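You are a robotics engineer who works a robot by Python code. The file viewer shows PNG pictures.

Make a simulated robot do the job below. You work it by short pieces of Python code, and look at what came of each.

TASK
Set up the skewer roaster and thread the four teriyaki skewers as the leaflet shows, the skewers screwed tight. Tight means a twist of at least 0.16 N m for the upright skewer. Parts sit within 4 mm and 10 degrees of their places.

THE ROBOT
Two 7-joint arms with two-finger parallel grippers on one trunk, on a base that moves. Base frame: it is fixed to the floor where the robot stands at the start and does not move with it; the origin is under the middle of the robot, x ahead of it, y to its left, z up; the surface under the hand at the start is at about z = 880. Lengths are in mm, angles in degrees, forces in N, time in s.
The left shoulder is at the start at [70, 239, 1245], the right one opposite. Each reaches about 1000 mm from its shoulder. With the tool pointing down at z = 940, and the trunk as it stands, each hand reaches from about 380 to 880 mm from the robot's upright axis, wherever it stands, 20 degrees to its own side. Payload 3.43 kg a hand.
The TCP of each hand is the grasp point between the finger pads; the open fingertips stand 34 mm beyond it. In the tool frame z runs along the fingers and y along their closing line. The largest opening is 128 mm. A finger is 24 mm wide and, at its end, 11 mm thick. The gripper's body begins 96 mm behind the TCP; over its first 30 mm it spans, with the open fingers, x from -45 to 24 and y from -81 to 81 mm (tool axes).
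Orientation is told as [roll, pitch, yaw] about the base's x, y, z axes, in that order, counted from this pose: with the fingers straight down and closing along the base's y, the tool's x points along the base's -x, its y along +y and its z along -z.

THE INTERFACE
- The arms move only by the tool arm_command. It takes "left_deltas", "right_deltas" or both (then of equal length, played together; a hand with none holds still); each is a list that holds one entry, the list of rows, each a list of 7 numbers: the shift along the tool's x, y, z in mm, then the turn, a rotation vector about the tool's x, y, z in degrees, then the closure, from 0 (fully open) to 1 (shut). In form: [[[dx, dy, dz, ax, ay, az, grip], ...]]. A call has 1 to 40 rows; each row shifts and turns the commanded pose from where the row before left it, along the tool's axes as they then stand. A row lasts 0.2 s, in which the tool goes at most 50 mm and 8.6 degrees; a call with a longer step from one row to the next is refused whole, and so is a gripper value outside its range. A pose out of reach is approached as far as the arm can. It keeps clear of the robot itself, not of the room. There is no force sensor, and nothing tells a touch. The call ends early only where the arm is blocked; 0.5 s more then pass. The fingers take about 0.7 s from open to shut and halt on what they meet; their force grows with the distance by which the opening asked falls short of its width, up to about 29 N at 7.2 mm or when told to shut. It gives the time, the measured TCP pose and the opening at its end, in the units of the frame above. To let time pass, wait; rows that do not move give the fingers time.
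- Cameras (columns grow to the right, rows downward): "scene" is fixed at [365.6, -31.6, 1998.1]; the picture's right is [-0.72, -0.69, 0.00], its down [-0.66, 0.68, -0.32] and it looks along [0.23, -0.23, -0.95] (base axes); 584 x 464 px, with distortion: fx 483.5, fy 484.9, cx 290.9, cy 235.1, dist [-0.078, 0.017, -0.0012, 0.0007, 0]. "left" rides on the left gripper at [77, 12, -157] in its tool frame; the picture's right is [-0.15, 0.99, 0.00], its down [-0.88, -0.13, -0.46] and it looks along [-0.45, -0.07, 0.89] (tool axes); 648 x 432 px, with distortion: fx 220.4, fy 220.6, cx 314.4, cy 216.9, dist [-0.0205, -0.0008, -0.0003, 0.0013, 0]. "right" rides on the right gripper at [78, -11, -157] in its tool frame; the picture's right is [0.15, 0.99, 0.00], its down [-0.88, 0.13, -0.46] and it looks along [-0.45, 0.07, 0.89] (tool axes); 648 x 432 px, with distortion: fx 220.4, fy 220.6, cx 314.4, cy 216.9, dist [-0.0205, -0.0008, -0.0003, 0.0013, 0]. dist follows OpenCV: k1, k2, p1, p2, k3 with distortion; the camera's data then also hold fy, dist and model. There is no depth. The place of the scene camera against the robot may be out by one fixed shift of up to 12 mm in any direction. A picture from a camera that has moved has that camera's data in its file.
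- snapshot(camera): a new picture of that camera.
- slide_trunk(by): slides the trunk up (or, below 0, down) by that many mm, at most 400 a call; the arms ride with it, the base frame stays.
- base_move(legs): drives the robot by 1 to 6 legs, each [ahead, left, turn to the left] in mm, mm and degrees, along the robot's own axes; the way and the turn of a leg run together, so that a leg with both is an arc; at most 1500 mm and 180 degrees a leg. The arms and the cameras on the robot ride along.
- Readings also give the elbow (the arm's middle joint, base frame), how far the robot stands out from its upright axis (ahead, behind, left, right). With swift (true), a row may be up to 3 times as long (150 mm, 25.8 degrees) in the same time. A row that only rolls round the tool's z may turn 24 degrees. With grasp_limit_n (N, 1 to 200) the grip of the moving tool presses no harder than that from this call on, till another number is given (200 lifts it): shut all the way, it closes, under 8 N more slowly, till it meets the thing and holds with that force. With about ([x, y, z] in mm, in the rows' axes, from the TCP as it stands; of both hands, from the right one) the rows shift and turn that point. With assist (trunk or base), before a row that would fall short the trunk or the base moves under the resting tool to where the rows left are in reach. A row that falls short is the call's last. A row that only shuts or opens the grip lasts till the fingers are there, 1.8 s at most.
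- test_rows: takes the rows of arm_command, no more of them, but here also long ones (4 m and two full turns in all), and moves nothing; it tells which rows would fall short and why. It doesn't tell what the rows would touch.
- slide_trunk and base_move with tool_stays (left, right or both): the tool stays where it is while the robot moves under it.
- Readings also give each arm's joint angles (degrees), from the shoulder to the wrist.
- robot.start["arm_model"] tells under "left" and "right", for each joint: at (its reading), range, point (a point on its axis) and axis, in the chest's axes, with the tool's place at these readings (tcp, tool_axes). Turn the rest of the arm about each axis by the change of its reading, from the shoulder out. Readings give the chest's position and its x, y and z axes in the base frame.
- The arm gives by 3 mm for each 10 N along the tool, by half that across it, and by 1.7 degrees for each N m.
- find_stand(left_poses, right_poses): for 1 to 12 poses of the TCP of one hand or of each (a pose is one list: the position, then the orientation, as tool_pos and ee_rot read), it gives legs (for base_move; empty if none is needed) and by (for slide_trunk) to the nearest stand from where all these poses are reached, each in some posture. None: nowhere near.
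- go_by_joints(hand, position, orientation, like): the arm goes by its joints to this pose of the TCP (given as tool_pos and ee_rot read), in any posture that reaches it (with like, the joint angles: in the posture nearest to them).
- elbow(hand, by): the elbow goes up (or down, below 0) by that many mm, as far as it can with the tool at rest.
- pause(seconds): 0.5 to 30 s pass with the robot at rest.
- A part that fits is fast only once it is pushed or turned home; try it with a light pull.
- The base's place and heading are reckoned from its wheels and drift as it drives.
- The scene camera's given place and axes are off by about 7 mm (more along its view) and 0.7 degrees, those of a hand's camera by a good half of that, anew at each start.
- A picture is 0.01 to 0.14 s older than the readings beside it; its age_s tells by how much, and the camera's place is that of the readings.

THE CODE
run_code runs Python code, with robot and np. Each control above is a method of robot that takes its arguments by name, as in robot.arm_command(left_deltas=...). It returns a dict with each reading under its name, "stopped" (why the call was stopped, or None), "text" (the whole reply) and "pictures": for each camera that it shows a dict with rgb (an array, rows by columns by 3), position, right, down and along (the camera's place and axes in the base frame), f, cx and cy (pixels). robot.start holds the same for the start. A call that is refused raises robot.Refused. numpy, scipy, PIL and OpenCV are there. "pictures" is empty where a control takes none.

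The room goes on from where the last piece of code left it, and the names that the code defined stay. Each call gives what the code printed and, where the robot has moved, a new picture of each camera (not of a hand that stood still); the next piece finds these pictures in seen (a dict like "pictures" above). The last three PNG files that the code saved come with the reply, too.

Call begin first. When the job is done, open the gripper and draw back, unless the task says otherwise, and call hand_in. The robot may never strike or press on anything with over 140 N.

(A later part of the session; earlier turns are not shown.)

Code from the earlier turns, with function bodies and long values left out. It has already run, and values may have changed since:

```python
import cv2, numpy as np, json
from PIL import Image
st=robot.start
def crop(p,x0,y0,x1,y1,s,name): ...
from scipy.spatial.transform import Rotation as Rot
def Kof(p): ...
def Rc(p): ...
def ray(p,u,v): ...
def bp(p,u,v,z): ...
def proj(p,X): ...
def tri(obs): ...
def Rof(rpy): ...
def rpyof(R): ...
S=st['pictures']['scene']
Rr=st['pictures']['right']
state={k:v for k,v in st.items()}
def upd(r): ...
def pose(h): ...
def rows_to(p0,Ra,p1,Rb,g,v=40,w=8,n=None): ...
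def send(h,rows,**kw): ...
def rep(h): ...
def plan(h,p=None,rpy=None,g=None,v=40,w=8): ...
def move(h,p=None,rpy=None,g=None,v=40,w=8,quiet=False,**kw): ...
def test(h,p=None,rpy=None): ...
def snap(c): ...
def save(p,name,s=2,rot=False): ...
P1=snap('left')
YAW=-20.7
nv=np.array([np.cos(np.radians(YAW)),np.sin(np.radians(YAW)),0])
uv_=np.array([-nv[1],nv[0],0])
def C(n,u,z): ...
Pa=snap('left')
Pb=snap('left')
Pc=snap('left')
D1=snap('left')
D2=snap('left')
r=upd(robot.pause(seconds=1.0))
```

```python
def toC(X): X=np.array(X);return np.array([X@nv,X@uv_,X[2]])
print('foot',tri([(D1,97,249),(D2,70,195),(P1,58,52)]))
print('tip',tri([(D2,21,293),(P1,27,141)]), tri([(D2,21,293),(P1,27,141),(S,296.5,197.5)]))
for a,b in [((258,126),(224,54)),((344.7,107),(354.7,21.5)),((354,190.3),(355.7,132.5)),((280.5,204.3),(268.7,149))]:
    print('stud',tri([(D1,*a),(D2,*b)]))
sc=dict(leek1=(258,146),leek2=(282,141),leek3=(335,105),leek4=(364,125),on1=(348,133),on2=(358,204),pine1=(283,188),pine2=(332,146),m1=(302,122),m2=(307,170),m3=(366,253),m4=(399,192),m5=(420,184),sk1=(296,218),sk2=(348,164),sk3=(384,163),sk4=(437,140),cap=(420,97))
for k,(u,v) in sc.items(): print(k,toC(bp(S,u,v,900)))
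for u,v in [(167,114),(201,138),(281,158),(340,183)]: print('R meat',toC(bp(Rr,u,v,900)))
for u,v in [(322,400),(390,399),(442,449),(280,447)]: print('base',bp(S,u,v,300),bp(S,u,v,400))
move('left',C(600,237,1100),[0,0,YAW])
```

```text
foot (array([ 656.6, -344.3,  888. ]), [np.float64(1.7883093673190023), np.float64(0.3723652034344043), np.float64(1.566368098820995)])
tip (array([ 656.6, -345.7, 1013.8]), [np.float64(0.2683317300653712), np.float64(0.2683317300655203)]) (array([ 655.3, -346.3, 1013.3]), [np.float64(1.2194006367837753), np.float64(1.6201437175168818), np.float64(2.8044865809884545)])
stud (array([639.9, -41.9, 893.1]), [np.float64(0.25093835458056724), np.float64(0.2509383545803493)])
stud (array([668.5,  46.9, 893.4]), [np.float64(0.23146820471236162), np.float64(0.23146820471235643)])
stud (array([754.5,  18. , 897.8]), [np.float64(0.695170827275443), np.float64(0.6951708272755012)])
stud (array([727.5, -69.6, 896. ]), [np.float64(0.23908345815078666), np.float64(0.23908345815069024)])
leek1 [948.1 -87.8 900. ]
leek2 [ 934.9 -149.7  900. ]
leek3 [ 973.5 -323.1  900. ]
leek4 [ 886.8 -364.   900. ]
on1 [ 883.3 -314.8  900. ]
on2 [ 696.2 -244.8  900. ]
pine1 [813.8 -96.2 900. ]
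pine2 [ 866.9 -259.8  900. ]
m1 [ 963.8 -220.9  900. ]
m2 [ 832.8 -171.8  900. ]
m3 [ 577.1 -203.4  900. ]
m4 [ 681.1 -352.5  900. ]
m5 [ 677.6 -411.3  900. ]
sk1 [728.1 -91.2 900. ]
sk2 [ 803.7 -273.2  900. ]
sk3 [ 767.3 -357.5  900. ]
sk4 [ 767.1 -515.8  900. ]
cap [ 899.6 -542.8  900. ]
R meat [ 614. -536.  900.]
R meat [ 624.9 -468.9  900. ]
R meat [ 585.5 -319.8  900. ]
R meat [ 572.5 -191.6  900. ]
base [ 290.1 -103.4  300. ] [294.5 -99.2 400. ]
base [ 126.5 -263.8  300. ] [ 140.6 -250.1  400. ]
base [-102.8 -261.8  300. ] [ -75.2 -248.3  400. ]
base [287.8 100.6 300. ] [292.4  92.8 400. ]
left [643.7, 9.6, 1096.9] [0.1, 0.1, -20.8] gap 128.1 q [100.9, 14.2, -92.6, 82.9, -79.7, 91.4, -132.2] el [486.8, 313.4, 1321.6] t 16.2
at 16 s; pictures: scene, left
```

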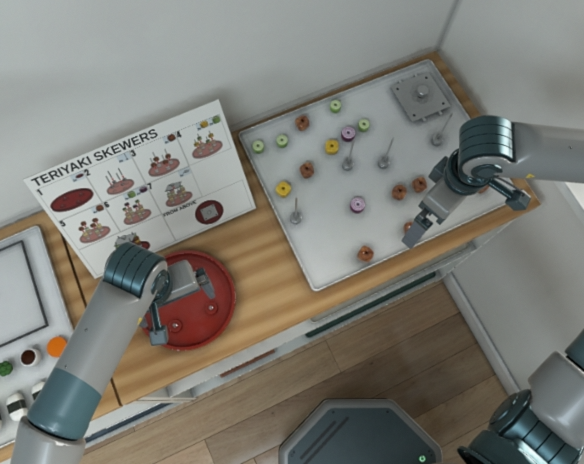

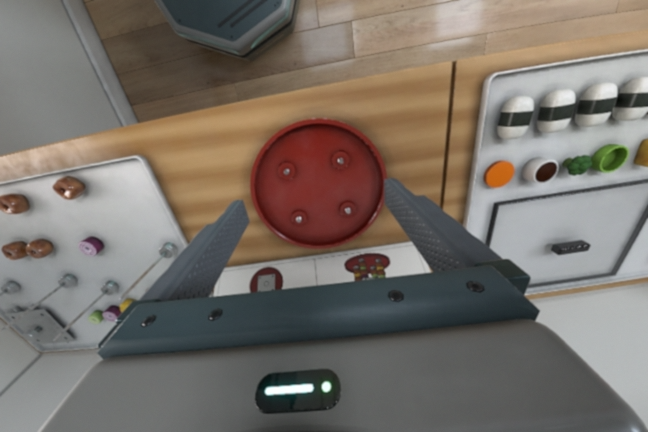

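```python
move('left',C(500,330,1150),[0,0,YAW])
d=C(150,20,0)
r=upd(robot.base_move(legs=[[float(d[0]),float(d[1]),0]]));print(r['text'])
```

```text
left [583.9, 134.6, 1155.9] [0.3, 0.1, -20.8] gap 128.1 q [105.6, 31.9, -88.9, 101.0, -75.3, 96.7, -130.6] el [435.8, 439.2, 1344.9] t 18.6
time: 20.8
left_tool_pos: [732.4, 101.0, 1155.6]
left_ee_rot: [0.3, 0.1, -20.8]
left_finger_gap: 128.1
left_joint angles: [105.6, 31.9, -88.8, 101.0, -75.3, 96.7, -130.6]
left_elbow: [587.0, 404.4, 1346.0]
right_tool_pos: [559.0, -475.9, 1179.6]
right_ee_rot: [0.1, 0.1, 0.1]
right_finger_gap: 127.9
right_joint angles: [-6.3, 114.5, 19.0, 123.3, -63.3, 86.0, -142.1]
right_elbow: [269.9, -659.1, 1425.6]
trunk travel left (down, up): [-723.0, 217.0]
robot x, y, heading: [146.0, -35.3, -0.1]
stands out: [634.0, 299.0, 505.0, 713.0]
chest position: [151.9, -35.5, 1244.0]
chest axes: [[1.0, 0.0015, -0.0028], [-0.0015, 1.0, 0.001], [0.0028, -0.001, 1.0]]
at 21 s; pictures: scene, right, left
```

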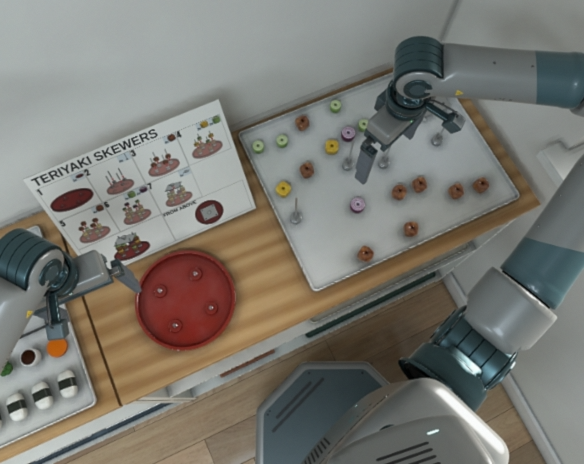

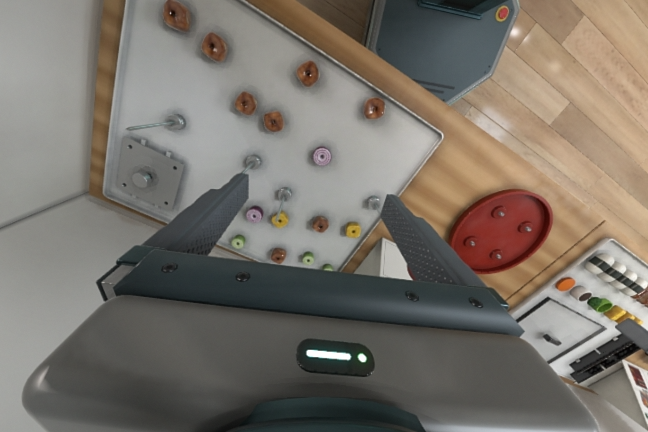

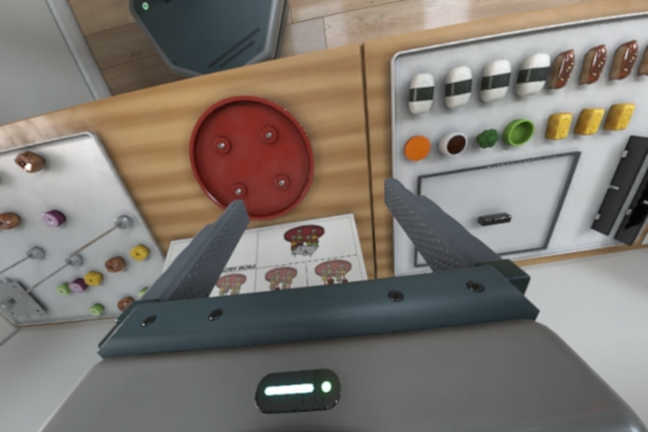

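```python
def view(h,wait=0.5):
    if wait: upd(robot.pause(seconds=wait))
    p=dict(snap(h));p['tp'],p['tR']=pose(h);p['hand']=h;p['q']=list(state[h+'_joint angles']);return p
def goto(h,p=None,rpy=None,g=None,v=40,w=8,tol=0.7,it=2,quiet=False,**kw):
    r=move(h,p,rpy,g,v,w,quiet=True,**kw)
    for i in range(it):
        if r['stopped']: break
        if p is None or np.linalg.norm(pose(h)[0]-p)<tol: break
        r=move(h,p,rpy,g,v,w,quiet=True,**kw)
    if not quiet: rep(h)
    return r
VR=[]
tgt=C(830,-220,1075);print(tgt)
move('right',tgt,[0,0,YAW])
v=view('right');VR.append(v);rep('right')
print(v['tR'].T@(v['position']-v['tp']), np.round(v['tR'].T@Rc(v),3).tolist())
save(v,'a.png',2)
move('right',tgt,[0,0,YAW])
move('right',tgt,[0,0,YAW-60])
v=view('right');VR.append(v);rep('right')
print(v['tR'].T@(v['position']-v['tp']), np.round(v['tR'].T@Rc(v),3).tolist())
```

```text
[ 698.7 -499.2 1075. ]
right [696.4, -499.2, 1075.3] [0.0, 0.2, -20.5] gap 127.9 q [-36.4, 126.0, 22.8, 103.7, -64.9, 66.5, -132.7] el [399.5, -612.8, 1435.5] t 22.5
right [698.5, -498.1, 1076.2] [-0.3, 0.3, -20.7] gap 127.9 q [-36.5, 126.1, 22.7, 103.7, -64.9, 66.4, -132.4] el [397.4, -615.0, 1437.6] t 23.0
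[  77.6  -12.3 -155.3] [[0.146, -0.879, -0.453], [0.989, 0.13, 0.066], [0.001, -0.458, 0.889]]
right [697.3, -499.9, 1074.3] [0.3, -0.2, -20.7] gap 127.9 q [-36.3, 125.6, 22.6, 103.8, -65.2, 66.1, -132.5] el [396.1, -611.5, 1435.5] t 23.8
right [700.3, -498.9, 1074.5] [0.3, -0.1, -80.8] gap 127.9 q [-33.4, 132.4, 13.3, 103.5, -58.2, 58.7, -76.9] el [406.7, -584.0, 1472.1] t 26.2
right [700.8, -499.1, 1074.8] [0.2, 0.0, -80.8] gap 127.9 q [-33.5, 132.3, 13.4, 103.3, -58.1, 58.9, -77.1] el [406.7, -584.0, 1472.1] t 26.7
[  76.1  -13.4 -155.5] [[0.147, -0.881, -0.45], [0.989, 0.132, 0.066], [0.001, -0.455, 0.89]]
at 27 s; pictures: scene, right, a.png
```

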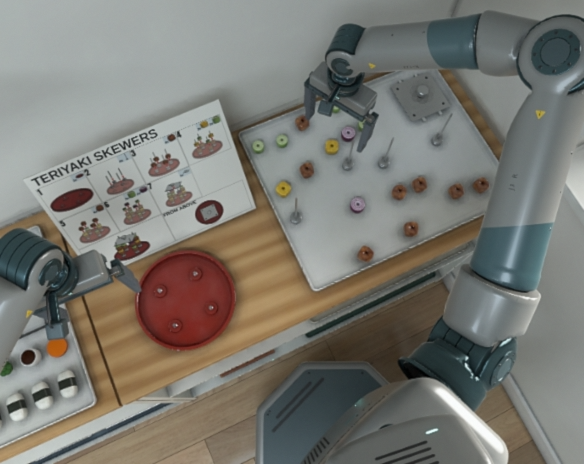

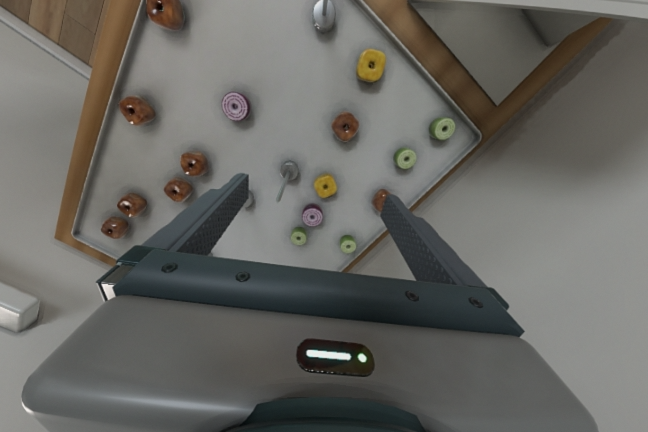

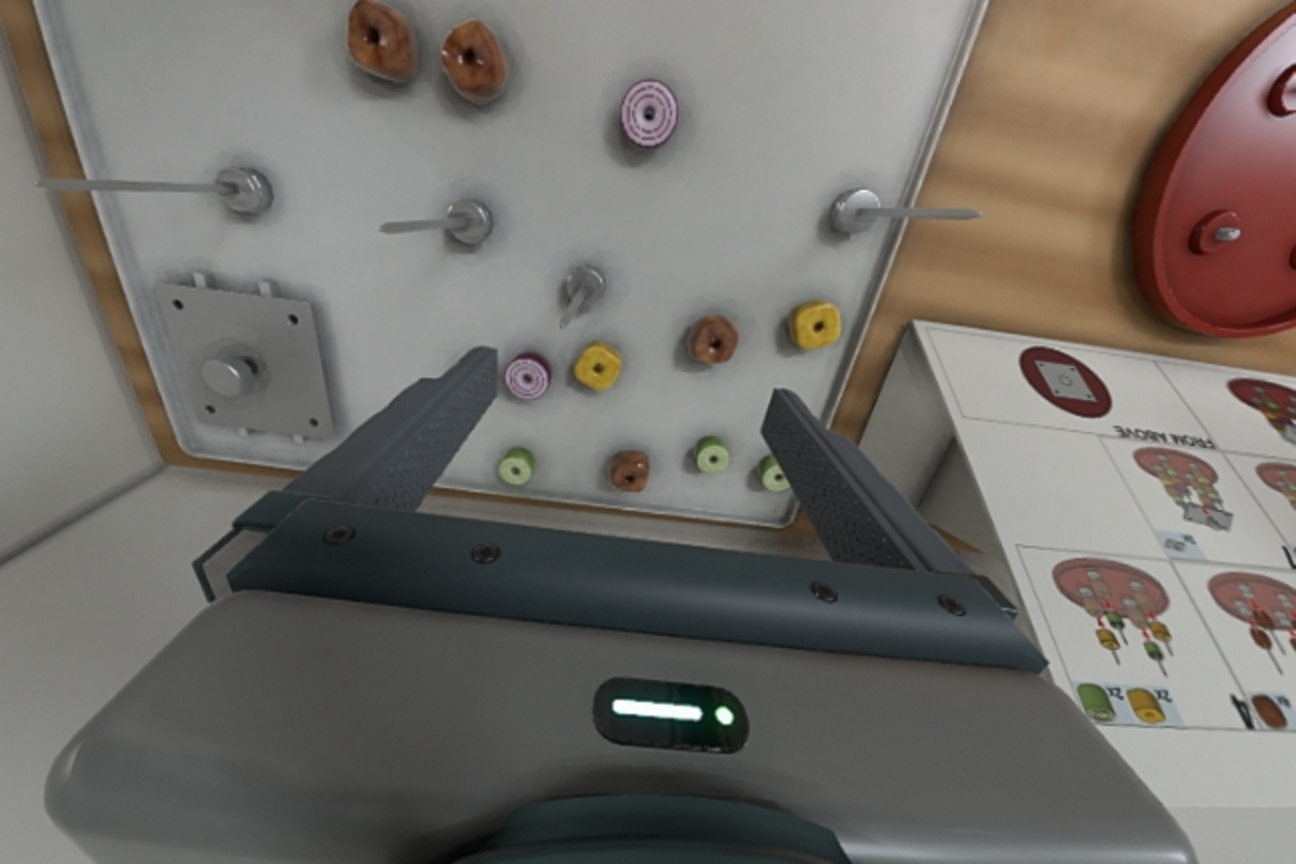

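```python
np.set_printoptions(precision=2,suppress=True,linewidth=170)
MR=np.array([[0.1465,-0.8811,-0.4495],[0.9892,0.1301,0.0674],[0,-0.4546,0.8907]])
def show(h):
    p=snap(h)
    print(np.array(state[h+'_tool_pos']),state[h+'_ee_rot'],'cam',p['position'],np.round(p['along'],4).tolist(),np.round(p['right'],4).tolist(),state[h+'_joint angles'])
    return p
ims=[]
for row in [[0,0,0],[0,0,0],[0,0,0],[0,0,-10],[0,0,10],[0,0,-10],[0,0,10],[10,0,0],[-10,0,0],[0,10,0],[0,-10,0],[0,0,0]]:
    send('right',[row+[0,0,0,0]]);upd(robot.pause(seconds=0.5));print(row,end=' ');ims.append(show('right'))
def shift(a,b):
    A=cv2.cvtColor(a['rgb'],cv2.COLOR_RGB2GRAY)[40:160,200:460].astype(np.float32);B=cv2.cvtColor(b['rgb'],cv2.COLOR_RGB2GRAY)[40:160,200:460].astype(np.float32)
    W=np.eye(2,3,dtype=np.float32);_,W=cv2.findTransformECC(A,B,W,cv2.MOTION_TRANSLATION);return W[:,2]
for i in (1,2,4,6,8,10,11): print(i,shift(ims[0],ims[i]))
```

```text
[0, 0, 0] [ 698.7 -498.  1077.4] [0.2, 0.0, -80.7] cam [ 674.6 -424.2 1233.8] [0.1399, -0.4342, -0.8899] [0.9529, 0.3031, 0.0019] [-33.1, 132.3, 13.3, 103.7, -58.2, 58.9, -76.8]
[0, 0, 0] [ 698.8 -498.1 1077.4] [0.2, 0.0, -80.7] cam [ 674.7 -424.2 1233.9] [0.14, -0.4343, -0.8899] [0.9529, 0.3031, 0.002] [-33.1, 132.3, 13.3, 103.7, -58.2, 58.9, -76.8]
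[0, 0, 0] [ 698.8 -498.1 1077.4] [0.2, 0.0, -80.7] cam [ 674.7 -424.2 1233.8] [0.14, -0.4342, -0.8899] [0.953, 0.303, 0.002] [-33.1, 132.3, 13.3, 103.7, -58.2, 58.9, -76.8]
[0, 0, -10] [ 698.9 -497.5 1085.8] [0.2, 0.0, -80.7] cam [ 673.5 -424.1 1242.5] [0.1414, -0.433, -0.8902] [0.953, 0.3029, 0.0041] [-32.2, 132.4, 13.5, 103.4, -57.5, 60.1, -77.2]
[0, 0, 10] [ 697.2 -498.4 1076.8] [0.2, 0.0, -80.7] cam [ 673.2 -424.9 1232.9] [0.1406, -0.4332, -0.8902] [0.9529, 0.3034, 0.0029] [-32.9, 132.2, 13.3, 103.8, -58.2, 59.0, -76.8]
[0, 0, -10] [ 699.1 -498.5 1086.5] [0.2, 0.0, -80.7] cam [ 674.4 -425.1 1242.8] [0.1408, -0.4335, -0.8901] [0.9528, 0.3035, 0.0029] [-32.0, 132.3, 13.5, 103.5, -57.5, 60.2, -77.2]
[0, 0, 10] [ 699.  -499.2 1077.3] [0.2, 0.0, -80.7] cam [ 675.1 -423.4 1232.8] [0.1411, -0.4335, -0.8901] [0.9531, 0.3028, 0.0035] [-33.2, 132.3, 13.5, 103.6, -58.1, 59.0, -76.8]
[10, 0, 0] [ 696.8 -488.7 1076. ] [0.2, 0.0, -80.7] cam [ 673.9 -413.6 1232.7] [0.1409, -0.4343, -0.8897] [0.9526, 0.3041, 0.0025] [-33.2, 133.0, 13.7, 104.8, -58.2, 58.4, -75.4]
[-10, 0, 0] [ 699.  -498.6 1075.1] [0.1, 0.0, -80.7] cam [ 675.8 -424.7 1232.6] [0.1409, -0.4335, -0.89] [0.9523, 0.3051, 0.0021] [-33.3, 132.3, 13.6, 103.5, -58.2, 59.0, -76.8]
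[0, 10, 0] [ 709.6 -496.1 1074.5] [0.1, 0.0, -80.7] cam [ 684.9 -422.  1232.6] [0.1398, -0.4335, -0.8903] [0.953, 0.303, 0.0022] [-34.8, 133.1, 14.7, 101.8, -57.4, 59.2, -77.4]
[0, -10, 0] [ 700.2 -498.7 1076.2] [0.1, 0.0, -80.7] cam [ 675.3 -423.3 1232.6] [0.1392, -0.4335, -0.8903] [0.9532, 0.3023, 0.0019] [-33.4, 132.3, 13.7, 103.5, -58.2, 59.0, -76.7]
[0, 0, 0] [ 700.3 -498.7 1076.3] [0.1, 0.0, -80.7] cam [ 675.4 -423.2 1232.6] [0.1394, -0.4336, -0.8903] [0.9531, 0.3025, 0.0019] [-33.4, 132.4, 13.7, 103.5, -58.2, 59.0, -76.7]
1 [-0.08 -0.05]
2 [-0.06 -0.06]
4 [0.12 0.28]
6 [-0.71  0.3 ]
8 [-0.83  0.15]
10 [-1.22  0.49]
11 [-1.36  0.5 ]
at 41 s; pictures: scene
```

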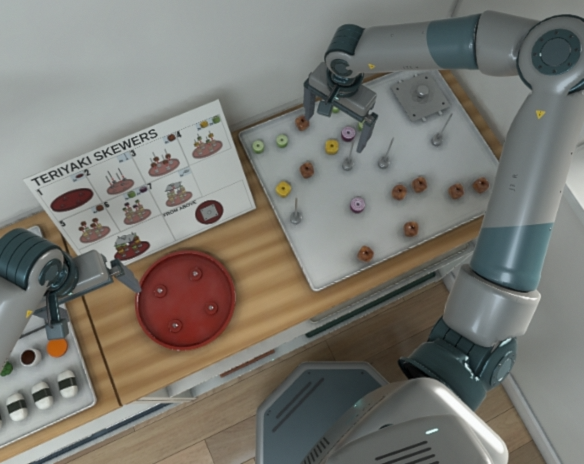

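```python
for (n,u,z),rpy in [((800,-260,1075),(0,0,-140)),((780,-260,1075),(0,0,-200)),((800,-230,1075),(0,0,-260)),((830,-260,1090),(0,0,-200)),((830,-260,1090),(0,0,-110)),((860,-280,1085),(0,-25,-50)),((860,-250,1085),(0,-30,YAW)),((820,-250,1090),(20,-10,YAW)),((820,-200,1090),(-20,-10,YAW)),((760,-230,1075),(0,15,YAW)),((740,-300,1075),(0,0,YAW))]:
    r=move('right',C(n,u,z),rpy)
    if r['stopped']: break
    VR.append(view('right'))
def sheet(vs,name,cols=3,s=1.0,box=(0,0,648,300)):
    x0,y0,x1,y1=box
    ims=[cv2.resize(v['rgb'][y0:y1,x0:x1],None,fx=s,fy=s,interpolation=cv2.INTER_CUBIC) for v in vs]
    while len(ims)%cols: ims.append(np.zeros_like(ims[0]))
    Image.fromarray(np.vstack([np.hstack(ims[i:i+cols]) for i in range(0,len(ims),cols)])).save(name)
sheet(VR,'a.png')
```

```text
right [654.7, -526.2, 1073.5] [0.1, 0.1, -139.9] gap 127.9 q [-24.7, 133.9, 0.1, 109.1, -55.2, 52.8, -22.6] el [372.9, -581.3, 1501.7] t 42.9
right [638.5, -519.2, 1076.2] [-0.2, -0.2, 160.0] gap 127.9 q [-22.2, 133.6, -1.4, 112.0, -56.0, 52.6, 38.9] el [359.9, -585.2, 1505.5] t 45.6
right [666.9, -499.0, 1073.5] [0.2, 0.3, 100.3] gap 127.9 q [-27.9, 133.7, 6.3, 109.5, -57.5, 54.8, 102.7] el [387.0, -579.4, 1492.8] t 48.3
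right [683.6, -535.5, 1091.5] [0.2, 0.2, 159.8] gap 127.9 q [-30.1, 124.5, 16.3, 102.4, -63.5, 67.5, 41.5] el [370.4, -619.6, 1444.0] t 51.1
right [684.5, -534.8, 1089.4] [0.0, 0.1, -110.1] gap 127.9 q [-35.1, 118.2, 27.6, 102.4, -69.5, 75.0, -45.2] el [367.0, -645.5, 1400.1] t 54.6
right [704.6, -566.4, 1085.3] [-0.1, -25.4, -50.1] gap 127.9 q [-32.4, 117.4, 24.3, 115.0, -100.0, 70.9, -85.5] el [357.7, -648.0, 1398.1] t 57.4
right [715.7, -537.0, 1085.5] [-0.1, -29.8, -20.7] gap 127.9 q [-28.7, 110.5, 23.5, 120.3, -106.6, 62.0, -110.4] el [323.7, -670.8, 1371.8] t 59.4
right [680.4, -526.0, 1090.5] [20.0, -10.0, -20.7] gap 127.9 q [-24.7, 101.8, 25.8, 108.8, -71.7, 66.1, -139.4] el [288.9, -689.1, 1322.8] t 61.3
right [695.7, -478.1, 1091.9] [-19.8, -9.9, -20.7] gap 127.9 q [-38.8, 135.8, 26.4, 112.8, -81.4, 73.5, -109.0] el [439.7, -561.7, 1471.3] t 63.4
right [630.1, -482.9, 1075.3] [0.2, 14.8, -20.6] gap 127.9 q [-38.6, 120.4, 28.4, 105.5, -58.8, 80.5, -132.8] el [384.1, -634.8, 1403.4] t 65.3
right [585.1, -542.2, 1074.6] [-0.2, 0.1, -20.7] gap 127.9 q [-18.3, 101.5, 20.7, 118.4, -79.7, 86.8, -127.1] el [279.2, -690.0, 1325.9] t 67.7
at 68 s; pictures: scene, right, a.png
```

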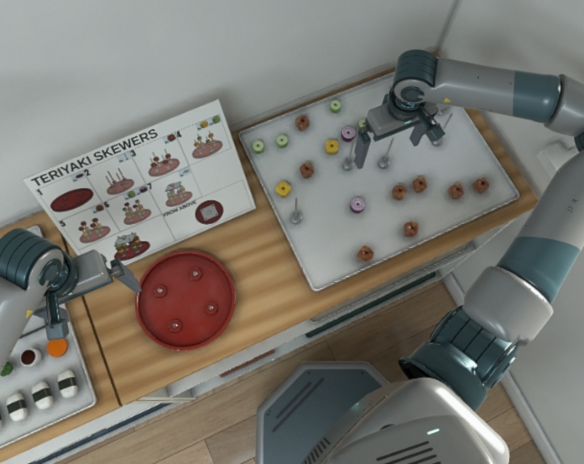

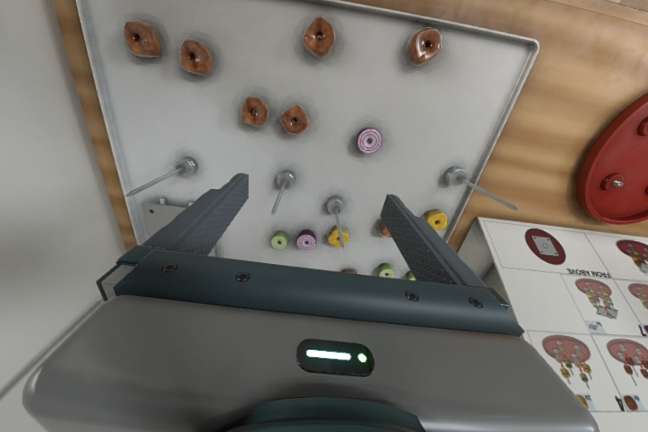

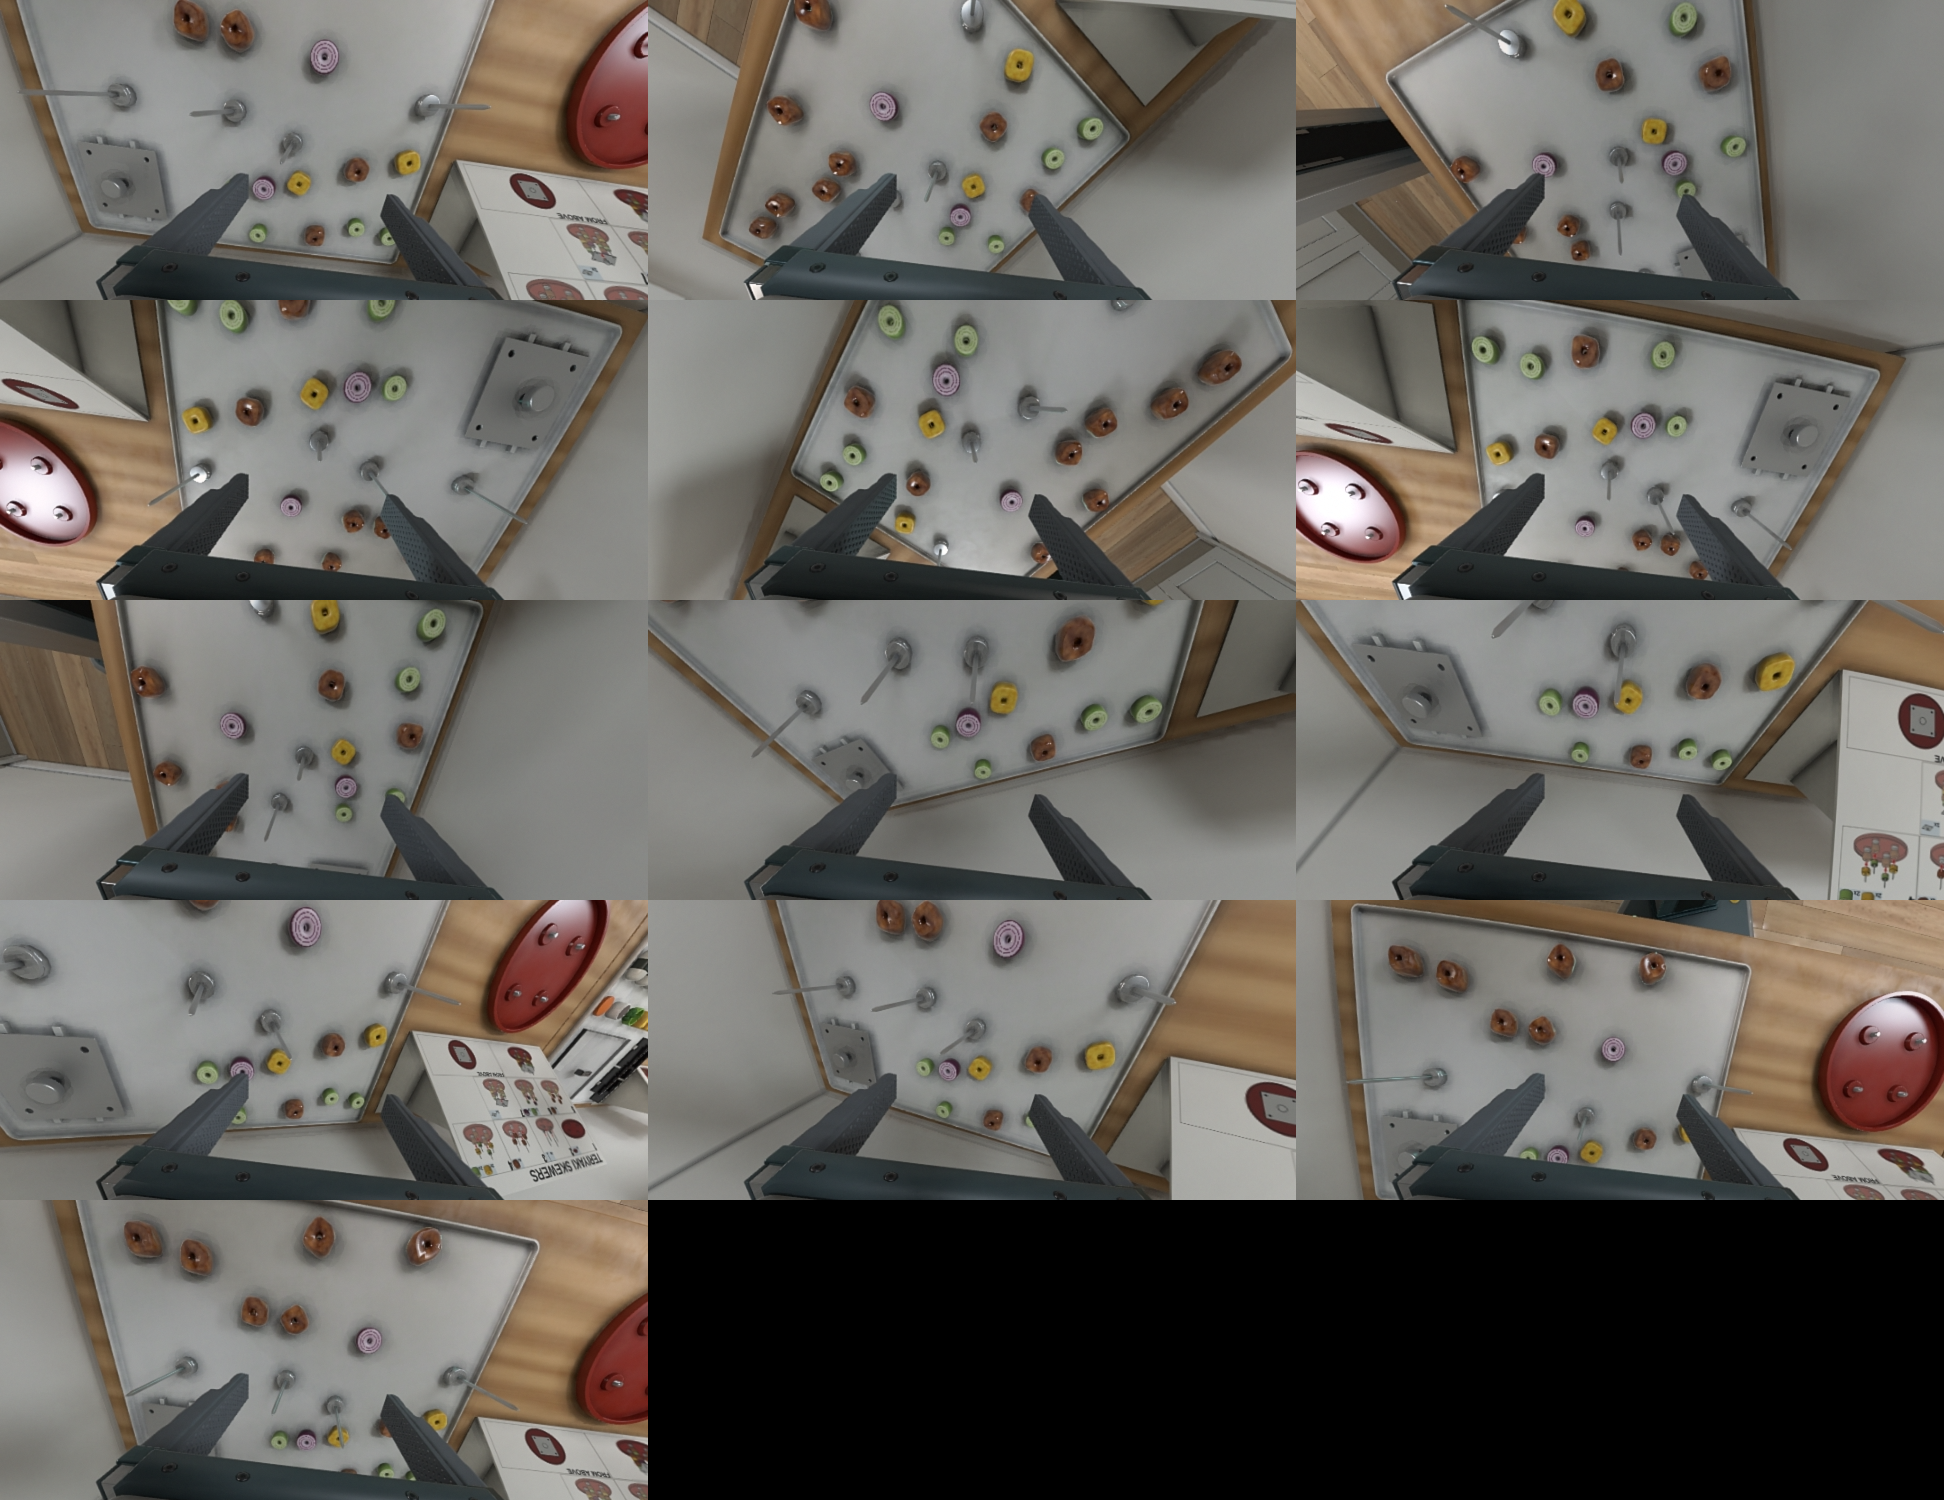

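```python
from scipy.optimize import least_squares
from scipy import ndimage as ndi
def rect(p,X,half=25,res=0.25,z=None):
    X=np.array(X,float);g=np.arange(-half,half+1e-6,res)
    # image: up = +n, right = -u
    A,B=np.meshgrid(g,g);P=X[None,:]+(-A.reshape(-1,1))*uv_+(-B.reshape(-1,1))*nv
    uv=proj(p,P).astype(np.float32)
    return cv2.remap(p['rgb'],uv[:,0].reshape(A.shape),uv[:,1].reshape(A.shape),cv2.INTER_CUBIC)
def unrect(X,c,r,half=25,res=0.25): return np.array(X)-(c*res-half)*uv_-(r*res-half)*nv
def hole(p,X,rs=6,half=12,res=0.25,rh=3.5):
    uv=proj(p,X)[0]
    if not(8<uv[0]<640 and 8<uv[1]<300): return None
    if (np.array(X)-p['position'])@Rc(p)[:,2]<0: return None
    im=rect(p,X,half,res).astype(np.float32).mean(2)
    g=np.arange(-half,half+1e-6,res);A,B=np.meshgrid(g,g)
    k=np.arange(-7,7.01,res);rr=np.hypot(*np.meshgrid(k,k))
    ker=(rr<rh)/np.sum(rr<rh)-((rr>rh+0.7)&(rr<rh+3))/np.sum((rr>rh+0.7)&(rr<rh+3))
    f=cv2.filter2D(im,-1,ker.astype(np.float32));f[np.hypot(A,B)>rs]=1e3
    r,c=np.unravel_index(f.argmin(),f.shape)
    Y=unrect(X,c,r,half,res)
    return proj(p,Y)[0],-f.min(),Y
ini=dict(on2=((324.5,56.5),(1584.5-1296,528-300)),on1=((263.5,189),(1643-1296,425-300)),pine2=((299.5,184),(1605-1296,432-300)),pine1=((409,163),(1497-1296,452-300)),leek3=((257.5,234),(1664-1296,354-300)),leek2=((356,230),(1529-1296,365-300)),leek1=((388,238),(1482-1296,349-300)),m2=((357.5,171.5),(1545-1296,446-300)),m1=((315,238),(1584-1296,352-300)))
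PT={}
for k,(a,b) in ini.items():
    PT[k],e=tri([(VR[0],*a),(VR[5],*b)]);print(k,toC(PT[k]),e)
PT['leek4'],e=tri([(VR[8],1549-1296,705-600),(VR[5],1677-1296,427-300)]);print(toC(PT['leek4']),e)
names=['on1','on2','pine1','pine2','leek1','leek2','leek3','leek4']
rows=[]
for k in names:
    rows.append(np.hstack([rect(v,PT[k],20,0.33) for v in VR]))
Image.fromarray(np.vstack(rows)).save('a.png')
```

```text
on2 [ 694.38 -230.26  887.42] [np.float64(2.3800086664470883), np.float64(2.3800086664469036)]
on1 [ 886.98 -299.54  888.1 ] [np.float64(2.235649930692295), np.float64(2.235649930692076)]
pine2 [ 868.54 -242.88  891.12] [np.float64(3.4978171759993577), np.float64(3.4978171759991312)]
pine1 [811.05 -75.12 883.63] [np.float64(2.184100151244828), np.float64(2.184100151244707)]
leek3 [ 979.59 -308.51  882.14] [np.float64(2.717933726229653), np.float64(2.717933726229886)]
leek2 [ 937.74 -131.24  892.78] [np.float64(1.1454196369097056), np.float64(1.1454196369097558)]
leek1 [947.36 -68.07 889.56] [np.float64(0.7361594313143857), np.float64(0.7361594313144084)]
m2 [ 834.18 -154.61  893.21] [np.float64(2.3797490615154877), np.float64(2.3797490615155814)]
m1 [ 962.59 -202.47  896.77] [np.float64(2.452405981412493), np.float64(2.452405981412486)]
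[ 892.52 -347.29  898.98] [np.float64(2.9621855911146593), np.float64(2.962185591114727)]
at 68 s; pictures: a.png
```

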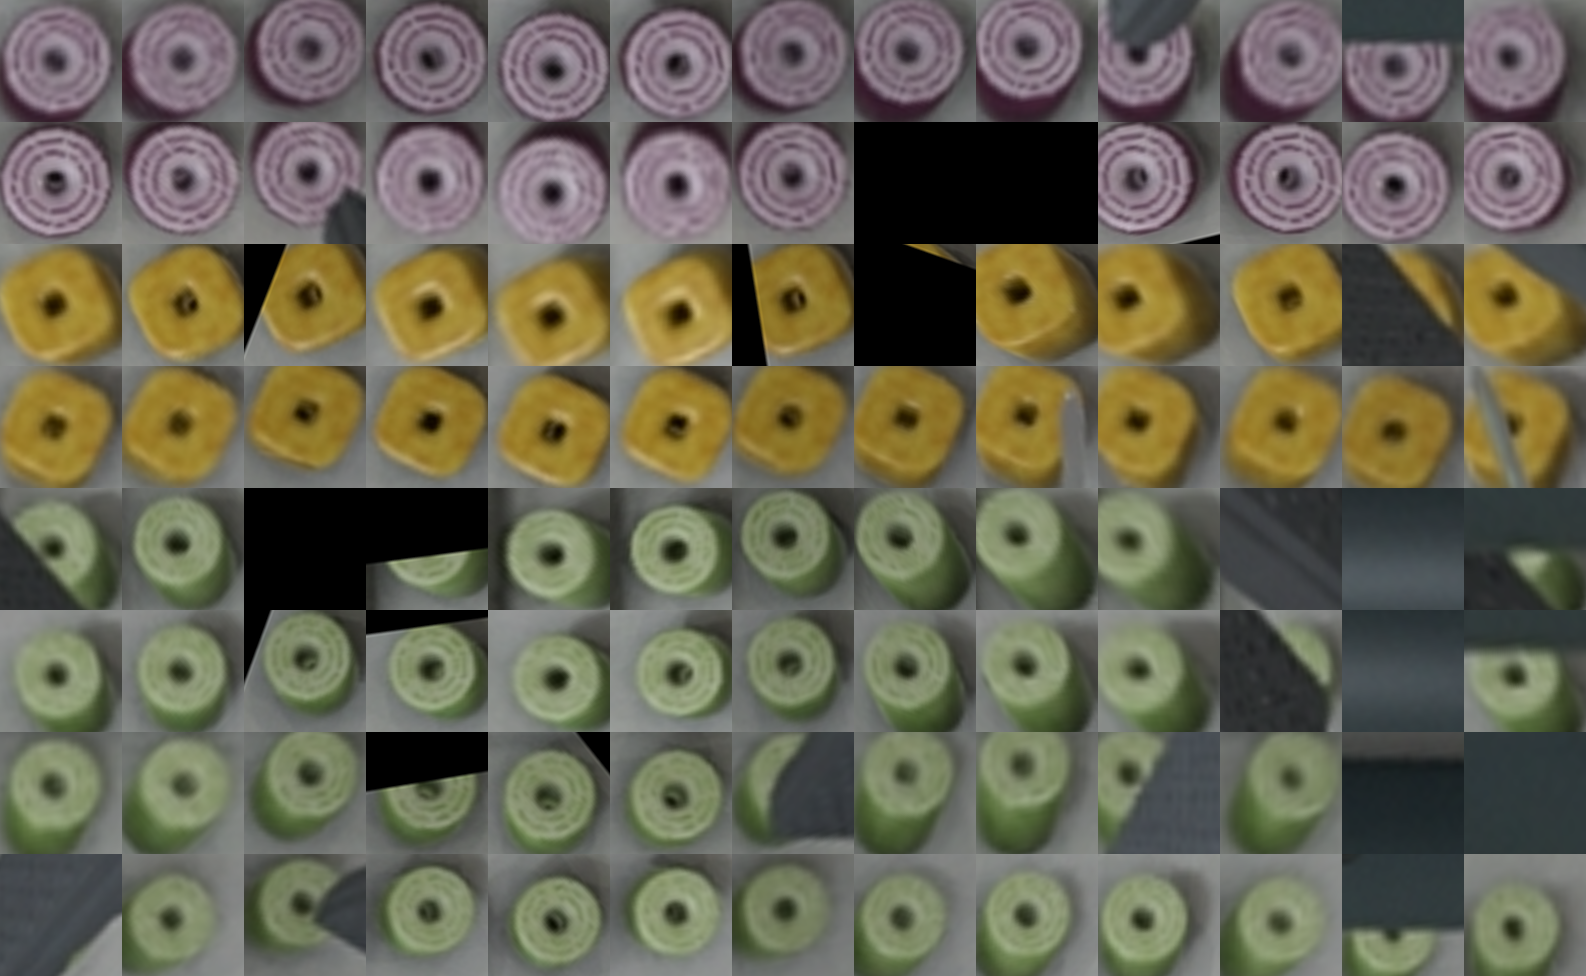

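```python
offs=np.array([v['tR'].T@(v['position']-v['tp']) for v in VR]);print(offs.mean(0),offs.std(0))
rr=Rot.from_matrix([v['tR'].T@Rc(v) for v in VR]);print(rr.mean().as_matrix().round(4).tolist(),np.degrees((rr.mean().inv()*rr).as_rotvec()).std(0))
NOM={'right':(np.array([77.6,-11.5,-157.]),Rc(st['pictures']['right']))}
NOM['right']=(NOM['right'][0],rr.mean().as_matrix())
def fused(v):
    t,M=NOM[v['hand']]
    R2=Rc(v)@M.T
    R=Rot.from_matrix([R2,v['tR']]).mean().as_matrix()
    p=(v['tp']+np.array(v['position'])-R@t)/2
    return p,R
def mkcam(v,p,R,mount):
    t,M=mount;Rm=R@M
    c={k:v[k] for k in('f','fy','cx','cy','dist','rgb','hand')};c.update(position=p+R@t,right=Rm[:,0],down=Rm[:,1],along=Rm[:,2],tp=p,tR=R);return c
bad={'on1':[9,11],'on2':[7,8],'pine1':[7,11],'pine2':[12],'leek1':[0,2,3,10,11,12],'leek2':[10,11],'leek3':[3,6,9,11,12],'leek4':[0,2,11]}
OBS=[]
for k in names:
    for i,v in enumerate(VR):
        if i in bad[k]: continue
        h=hole(v,PT[k],rs=7)
        if h is not None and h[1]>15: OBS.append((i,k,h[0]))
print(len(OBS))
def BA(views,obs,pts0,mount0,fitmount=True,sp=0.7,sr=0.12,spx=0.25):
    keys=list(pts0);nvw=len(views);F=[fused(v) for v in views]
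    byv={i:[(keys.index(k),uv) for j,k,uv in obs if j==i] for i in range(nvw)}
    def unpack(x):
        m=(mount0[0]+x[:3],mount0[1]@Rot.from_rotvec(np.radians(x[3:6])).as_matrix())
        P=x[6:6+3*len(keys)].reshape(-1,3);D=x[6+3*len(keys):].reshape(-1,6)
        cams=[mkcam(views[i],F[i][0]+D[i,:3],Rot.from_rotvec(np.radians(D[i,3:])).as_matrix()@F[i][1],m) for i in range(nvw)]
        return m,P,D,cams
    def res(x):
        m,P,D,cams=unpack(x);r=[]
        for i in range(nvw):
            if byv[i]: r.append(((proj(cams[i],P[[a for a,b in byv[i]]])-np.array([b for a,b in byv[i]]))/spx).ravel())
        r+= [(D[:,:3]/sp).ravel(),(D[:,3:]/sr).ravel(),x[:3]/(5 if fitmount else 1e-3),x[3:6]/(0.6 if fitmount else 1e-4)]
        return np.concatenate(r)
    x0=np.concatenate([np.zeros(6),np.array([pts0[k] for k in keys]).ravel(),np.zeros(6*nvw)])
    s=least_squares(res,x0,loss='soft_l1',f_scale=2,x_scale=1.0)
    m,P,D,cams=unpack(s.x);cov=np.linalg.inv(s.jac.T@s.jac)
    print('mount d',s.x[:6],'sd',np.sqrt(np.diag(cov))[:6],'px rms',np.sqrt(np.mean(res(s.x)[:2*len(obs)]**2))*spx,'pose sd',D.std(0))
    return m,dict(zip(keys,P)),D,cams
mR,PT2,D,camsR=BA(VR,OBS,{k:PT[k] for k in names},NOM['right'])
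print(D)
for k in PT2: print(k,toC(PT2[k]))
```

```text
[  77.16  -11.41 -156.61] [0.81 1.06 0.85]
[[0.1458, -0.8807, -0.4506], [0.9893, 0.1299, 0.0662], [0.0002, -0.4555, 0.8903]] [0.08 0.08 0.06]
81
mount d [-0.73 -0.64 -3.56 -0.28 -0.27 -0.08] sd [0.76 0.58 1.14 0.1  0.12 0.16] px rms 0.6633826532610383 pose sd [0.22 0.18 0.33 0.05 0.03 0.03]
[[-0.14  0.18 -0.22  0.02  0.04 -0.01]
 [ 0.15 -0.07  0.23 -0.01  0.02  0.04]
 [-0.41  0.11 -0.04  0.02  0.01 -0.02]
 [ 0.25 -0.22 -0.09 -0.05 -0.   -0.  ]
 [-0.01  0.04  0.12 -0.01 -0.03 -0.02]
 [ 0.15  0.11 -0.03  0.   -0.02 -0.03]
 [-0.21  0.11 -0.28  0.    0.04  0.01]
 [ 0.15 -0.12 -0.06 -0.03  0.02 -0.01]
 [-0.05 -0.37 -0.06 -0.06 -0.05  0.  ]
 [-0.26 -0.04  0.99  0.14 -0.01 -0.  ]
 [-0.01  0.34 -0.44  0.04  0.02  0.06]
 [-0.03 -0.04 -0.01 -0.    0.   -0.03]
 [ 0.42 -0.04  0.06 -0.04 -0.05 -0.  ]]
on1 [ 884.09 -296.96  905.01]
on2 [ 698.45 -230.    904.25]
pine1 [810.48 -82.03 903.18]
pine2 [ 867.73 -242.15  904.33]
leek1 [944.14 -71.52 903.78]
leek2 [ 934.41 -133.38  904.33]
leek3 [ 972.45 -304.07  903.78]
leek4 [ 891.01 -345.3   905.39]
at 68 s; pictures: none, as the robot has not moved
```

```python
OBS=[]
for k in names:
    for i,v in enumerate(camsR):
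        if i in bad[k]: continue
        h=hole(v,PT2[k],rs=2.5,res=0.125)
        if h is not None and h[1]>15:
            e=np.linalg.norm(h[0]-proj(v,PT2[k])[0])
            if e<1.2: OBS.append((i,k,h[0]))
            else: print(i,k,e)
def BA(views,obs,pts0,mount0,fitmount=True,sp=0.6,sr=0.1,spx=0.25,verbose=True):
    keys=list(pts0);nvw=len(views);F=[fused(v) for v in views]
    byv={i:[(keys.index(k),uv) for j,k,uv in obs if j==i] for i in range(nvw)}
    P0=np.array([pts0[k] for k in keys])
    def unpack(x):
        m=(mount0[0]+x[:3],mount0[1]@Rot.from_rotvec(np.radians(x[3:6])).as_matrix())
        P=P0+x[6:6+3*len(keys)].reshape(-1,3);D=x[6+3*len(keys):].reshape(-1,6)
        cams=[mkcam(views[i],F[i][0]+D[i,:3],Rot.from_rotvec(np.radians(D[i,3:])).as_matrix()@F[i][1],m) for i in range(nvw)]
        return m,P,D,cams
    def res(x):
        m,P,D,cams=unpack(x);r=[]
        for i in range(nvw):
            if byv[i]: r.append(((proj(cams[i],P[[a for a,b in byv[i]]])-np.array([b for a,b in byv[i]]))/spx).ravel())
        r+= [(D[:,:3]/sp).ravel(),(D[:,3:]/sr).ravel(),x[:3]/(5 if fitmount else 1e-2),x[3:6]/(0.6 if fitmount else 1e-3)]
        return np.concatenate(r)
    x=np.zeros(6+3*len(keys)+6*nvw)
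    for it in range(4):
        r0=res(x);J=np.array([(res(x+1e-3*e)-r0)/1e-3 for e in np.eye(len(x))]).T
        w=1/np.sqrt(np.maximum(1,np.abs(r0)/2.5)) if it else np.ones(len(r0))
        x=x-np.linalg.lstsq(J*w[:,None],r0*w,rcond=None)[0]
    m,P,D,cams=unpack(x);cov=np.linalg.pinv(J.T@J)
    if verbose: print('mount d',x[:6],'sd',np.sqrt(np.diag(cov))[:6],'px rms',np.sqrt(np.mean(res(x)[:2*len(obs)]**2))*spx,'pose sd',D.std(0))
    return m,dict(zip(keys,P)),D,cams
mR,PT2,D,camsR=BA(VR,OBS,PT2,NOM['right'])
for k in PT2: print(k,toC(PT2[k]))
MOUNT={'right':mR}
def cal(v):
    p,R=fused(v);return mkcam(v,p,R,MOUNT[v['hand']])
c=camsR
print('sk1 tip',toC(tri([(c[0],490.5,107),(c[12],517,208.5),(c[3],148.5,205),(c[2],1443-1296,5)])[0]))
print('sk2 tip',toC(tri([(c[0],280.5,163.5),(c[7],973-648,703-600),(c[10],937-648,1062-900),(c[5],1609-1296,501-300)])[0]))
print('sk3 tip',toC(tri([(c[0],189.5,114),(c[7],860-648,703-600),(c[10],872-648,1009-900),(c[4],1067-648,409-300)])[0]))
print('sk4 tip',toC(tri([(c[0],19,92),(c[7],752-648,757-600),(c[10],773-648,992-900),(c[12],126,195.5)])[0]))
crop(c[7],90,20,360,170,5,'a.png');crop(c[8],20,0,400,160,4,'b.png')
```

```text
mount d [-0.67 -0.37 -3.59 -0.28 -0.32 -0.15] sd [0.68 0.53 0.98 0.09 0.1  0.13] px rms 0.07046817216291668 pose sd [0.21 0.2  0.2  0.02 0.02 0.03]
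on1 [ 884.11 -296.93  904.99]
on2 [ 698.44 -230.07  904.5 ]
pine1 [810.28 -82.18 904.01]
pine2 [ 867.68 -242.1   904.19]
leek1 [943.88 -71.46 904.19]
leek2 [ 934.42 -133.23  904.09]
leek3 [ 972.26 -303.53  904.96]
leek4 [ 891.09 -345.42  905.1 ]
sk1 tip [ 730.5   -79.06 1018.39]
sk2 tip [ 809.88 -257.63 1026.03]
sk3 tip [ 776.45 -345.27 1017.42]
sk4 tip [ 777.88 -502.27 1018.74]
at 68 s; pictures: a.png, b.png
```

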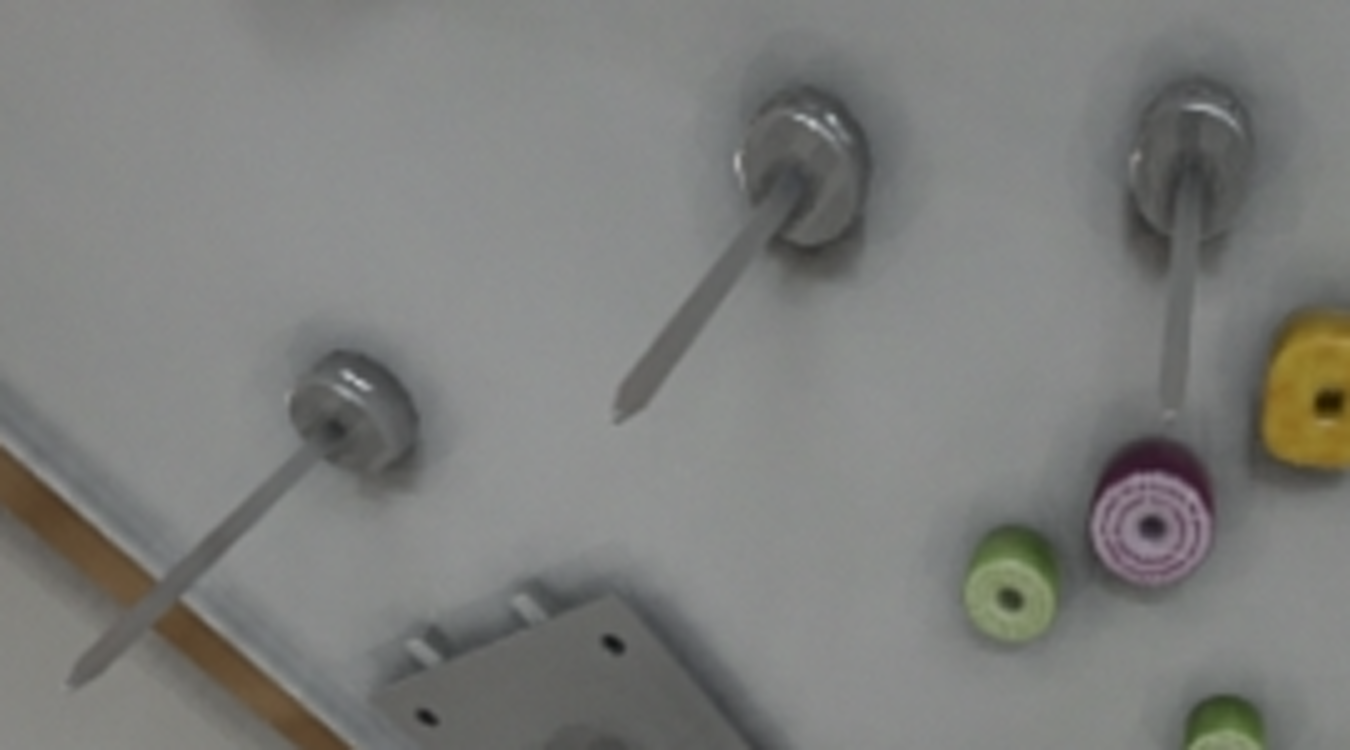

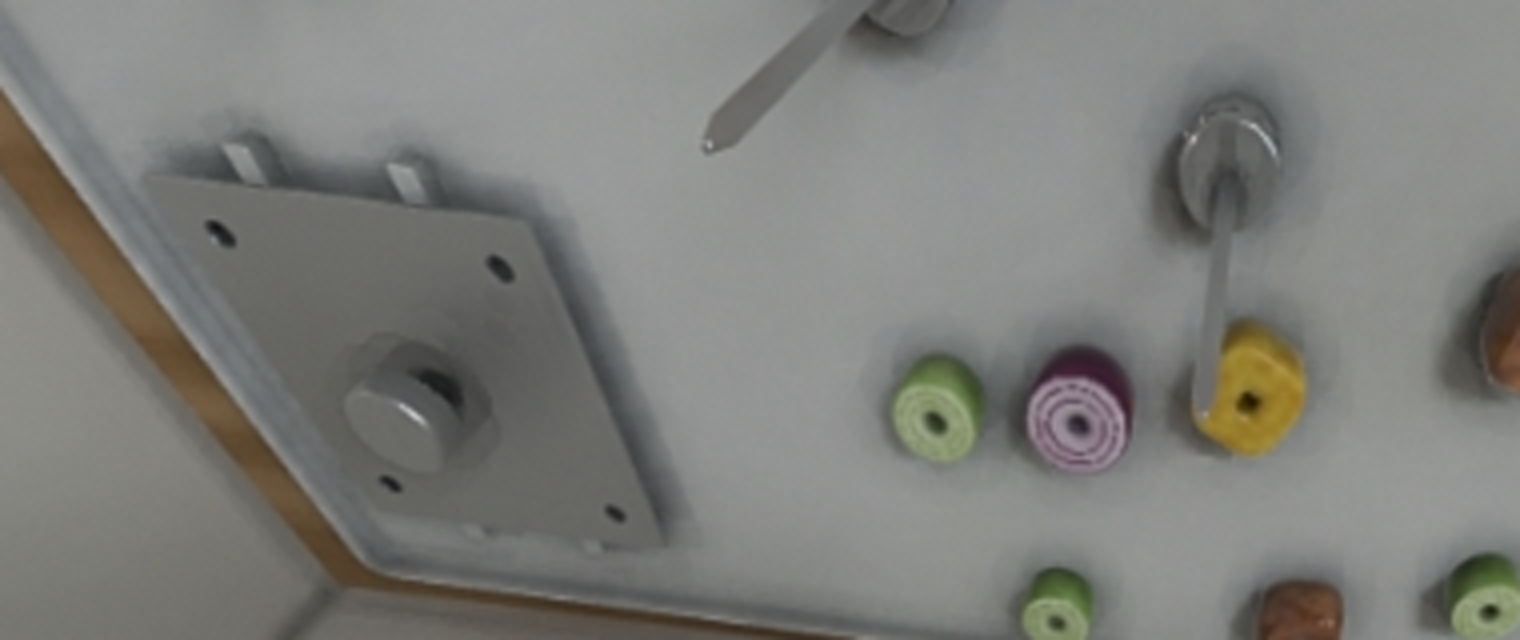

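```python
def cpose(h):
    v=view(h,0);return fused(v) if h in NOM else pose(h)
move('right',C(730.5,-79,1075),[0,0,YAW+40])
VS=[]
move('right',C(730.5,-79,965),[0,0,YAW+40],v=30)
for dy in (40,10,-20,-50,-80):
    move('right',C(730.5,-79,965),[0,0,YAW+dy])
    VS.append(cal(view('right')))
sheet(VS,'a.png',5,3,(270,90,370,310))
```

```text
right [655.8, -329.8, 1075.3] [-0.1, 0.2, 19.5] gap 127.9 q [-44.0, 133.8, 39.5, 120.8, -69.2, 64.4, -143.3] el [450.4, -568.6, 1448.5] t 70.0
right [657.0, -331.4, 963.6] [0.4, 0.0, 19.1] gap 127.9 q [-56.1, 135.1, 35.2, 121.4, -82.7, 53.4, -136.3] el [498.3, -562.2, 1397.6] t 72.2
right [654.2, -333.1, 965.2] [0.0, -0.3, 19.0] gap 127.9 q [-55.7, 135.2, 35.0, 122.0, -83.4, 53.4, -135.5] el [498.2, -561.4, 1397.7] t 72.8
right [655.2, -332.9, 965.6] [0.1, 0.1, -10.3] gap 127.9 q [-54.6, 136.6, 33.0, 121.7, -82.0, 51.7, -106.9] el [498.7, -556.3, 1406.6] t 74.7
right [655.5, -332.7, 965.2] [0.0, -0.2, -40.7] gap 127.9 q [-54.1, 137.7, 31.6, 121.6, -81.7, 50.4, -76.4] el [501.1, -547.5, 1415.0] t 76.6
right [655.5, -331.7, 965.9] [0.0, -0.5, -71.0] gap 127.9 q [-52.8, 139.2, 29.8, 121.8, -80.7, 48.9, -46.3] el [503.8, -540.4, 1421.9] t 78.6
right [656.2, -331.8, 963.1] [-0.2, 0.3, -100.5] gap 127.9 q [-53.4, 138.4, 30.2, 121.5, -80.7, 48.8, -17.4] el [504.0, -545.8, 1417.8] t 80.4
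at 81 s; pictures: scene, right, a.png
```

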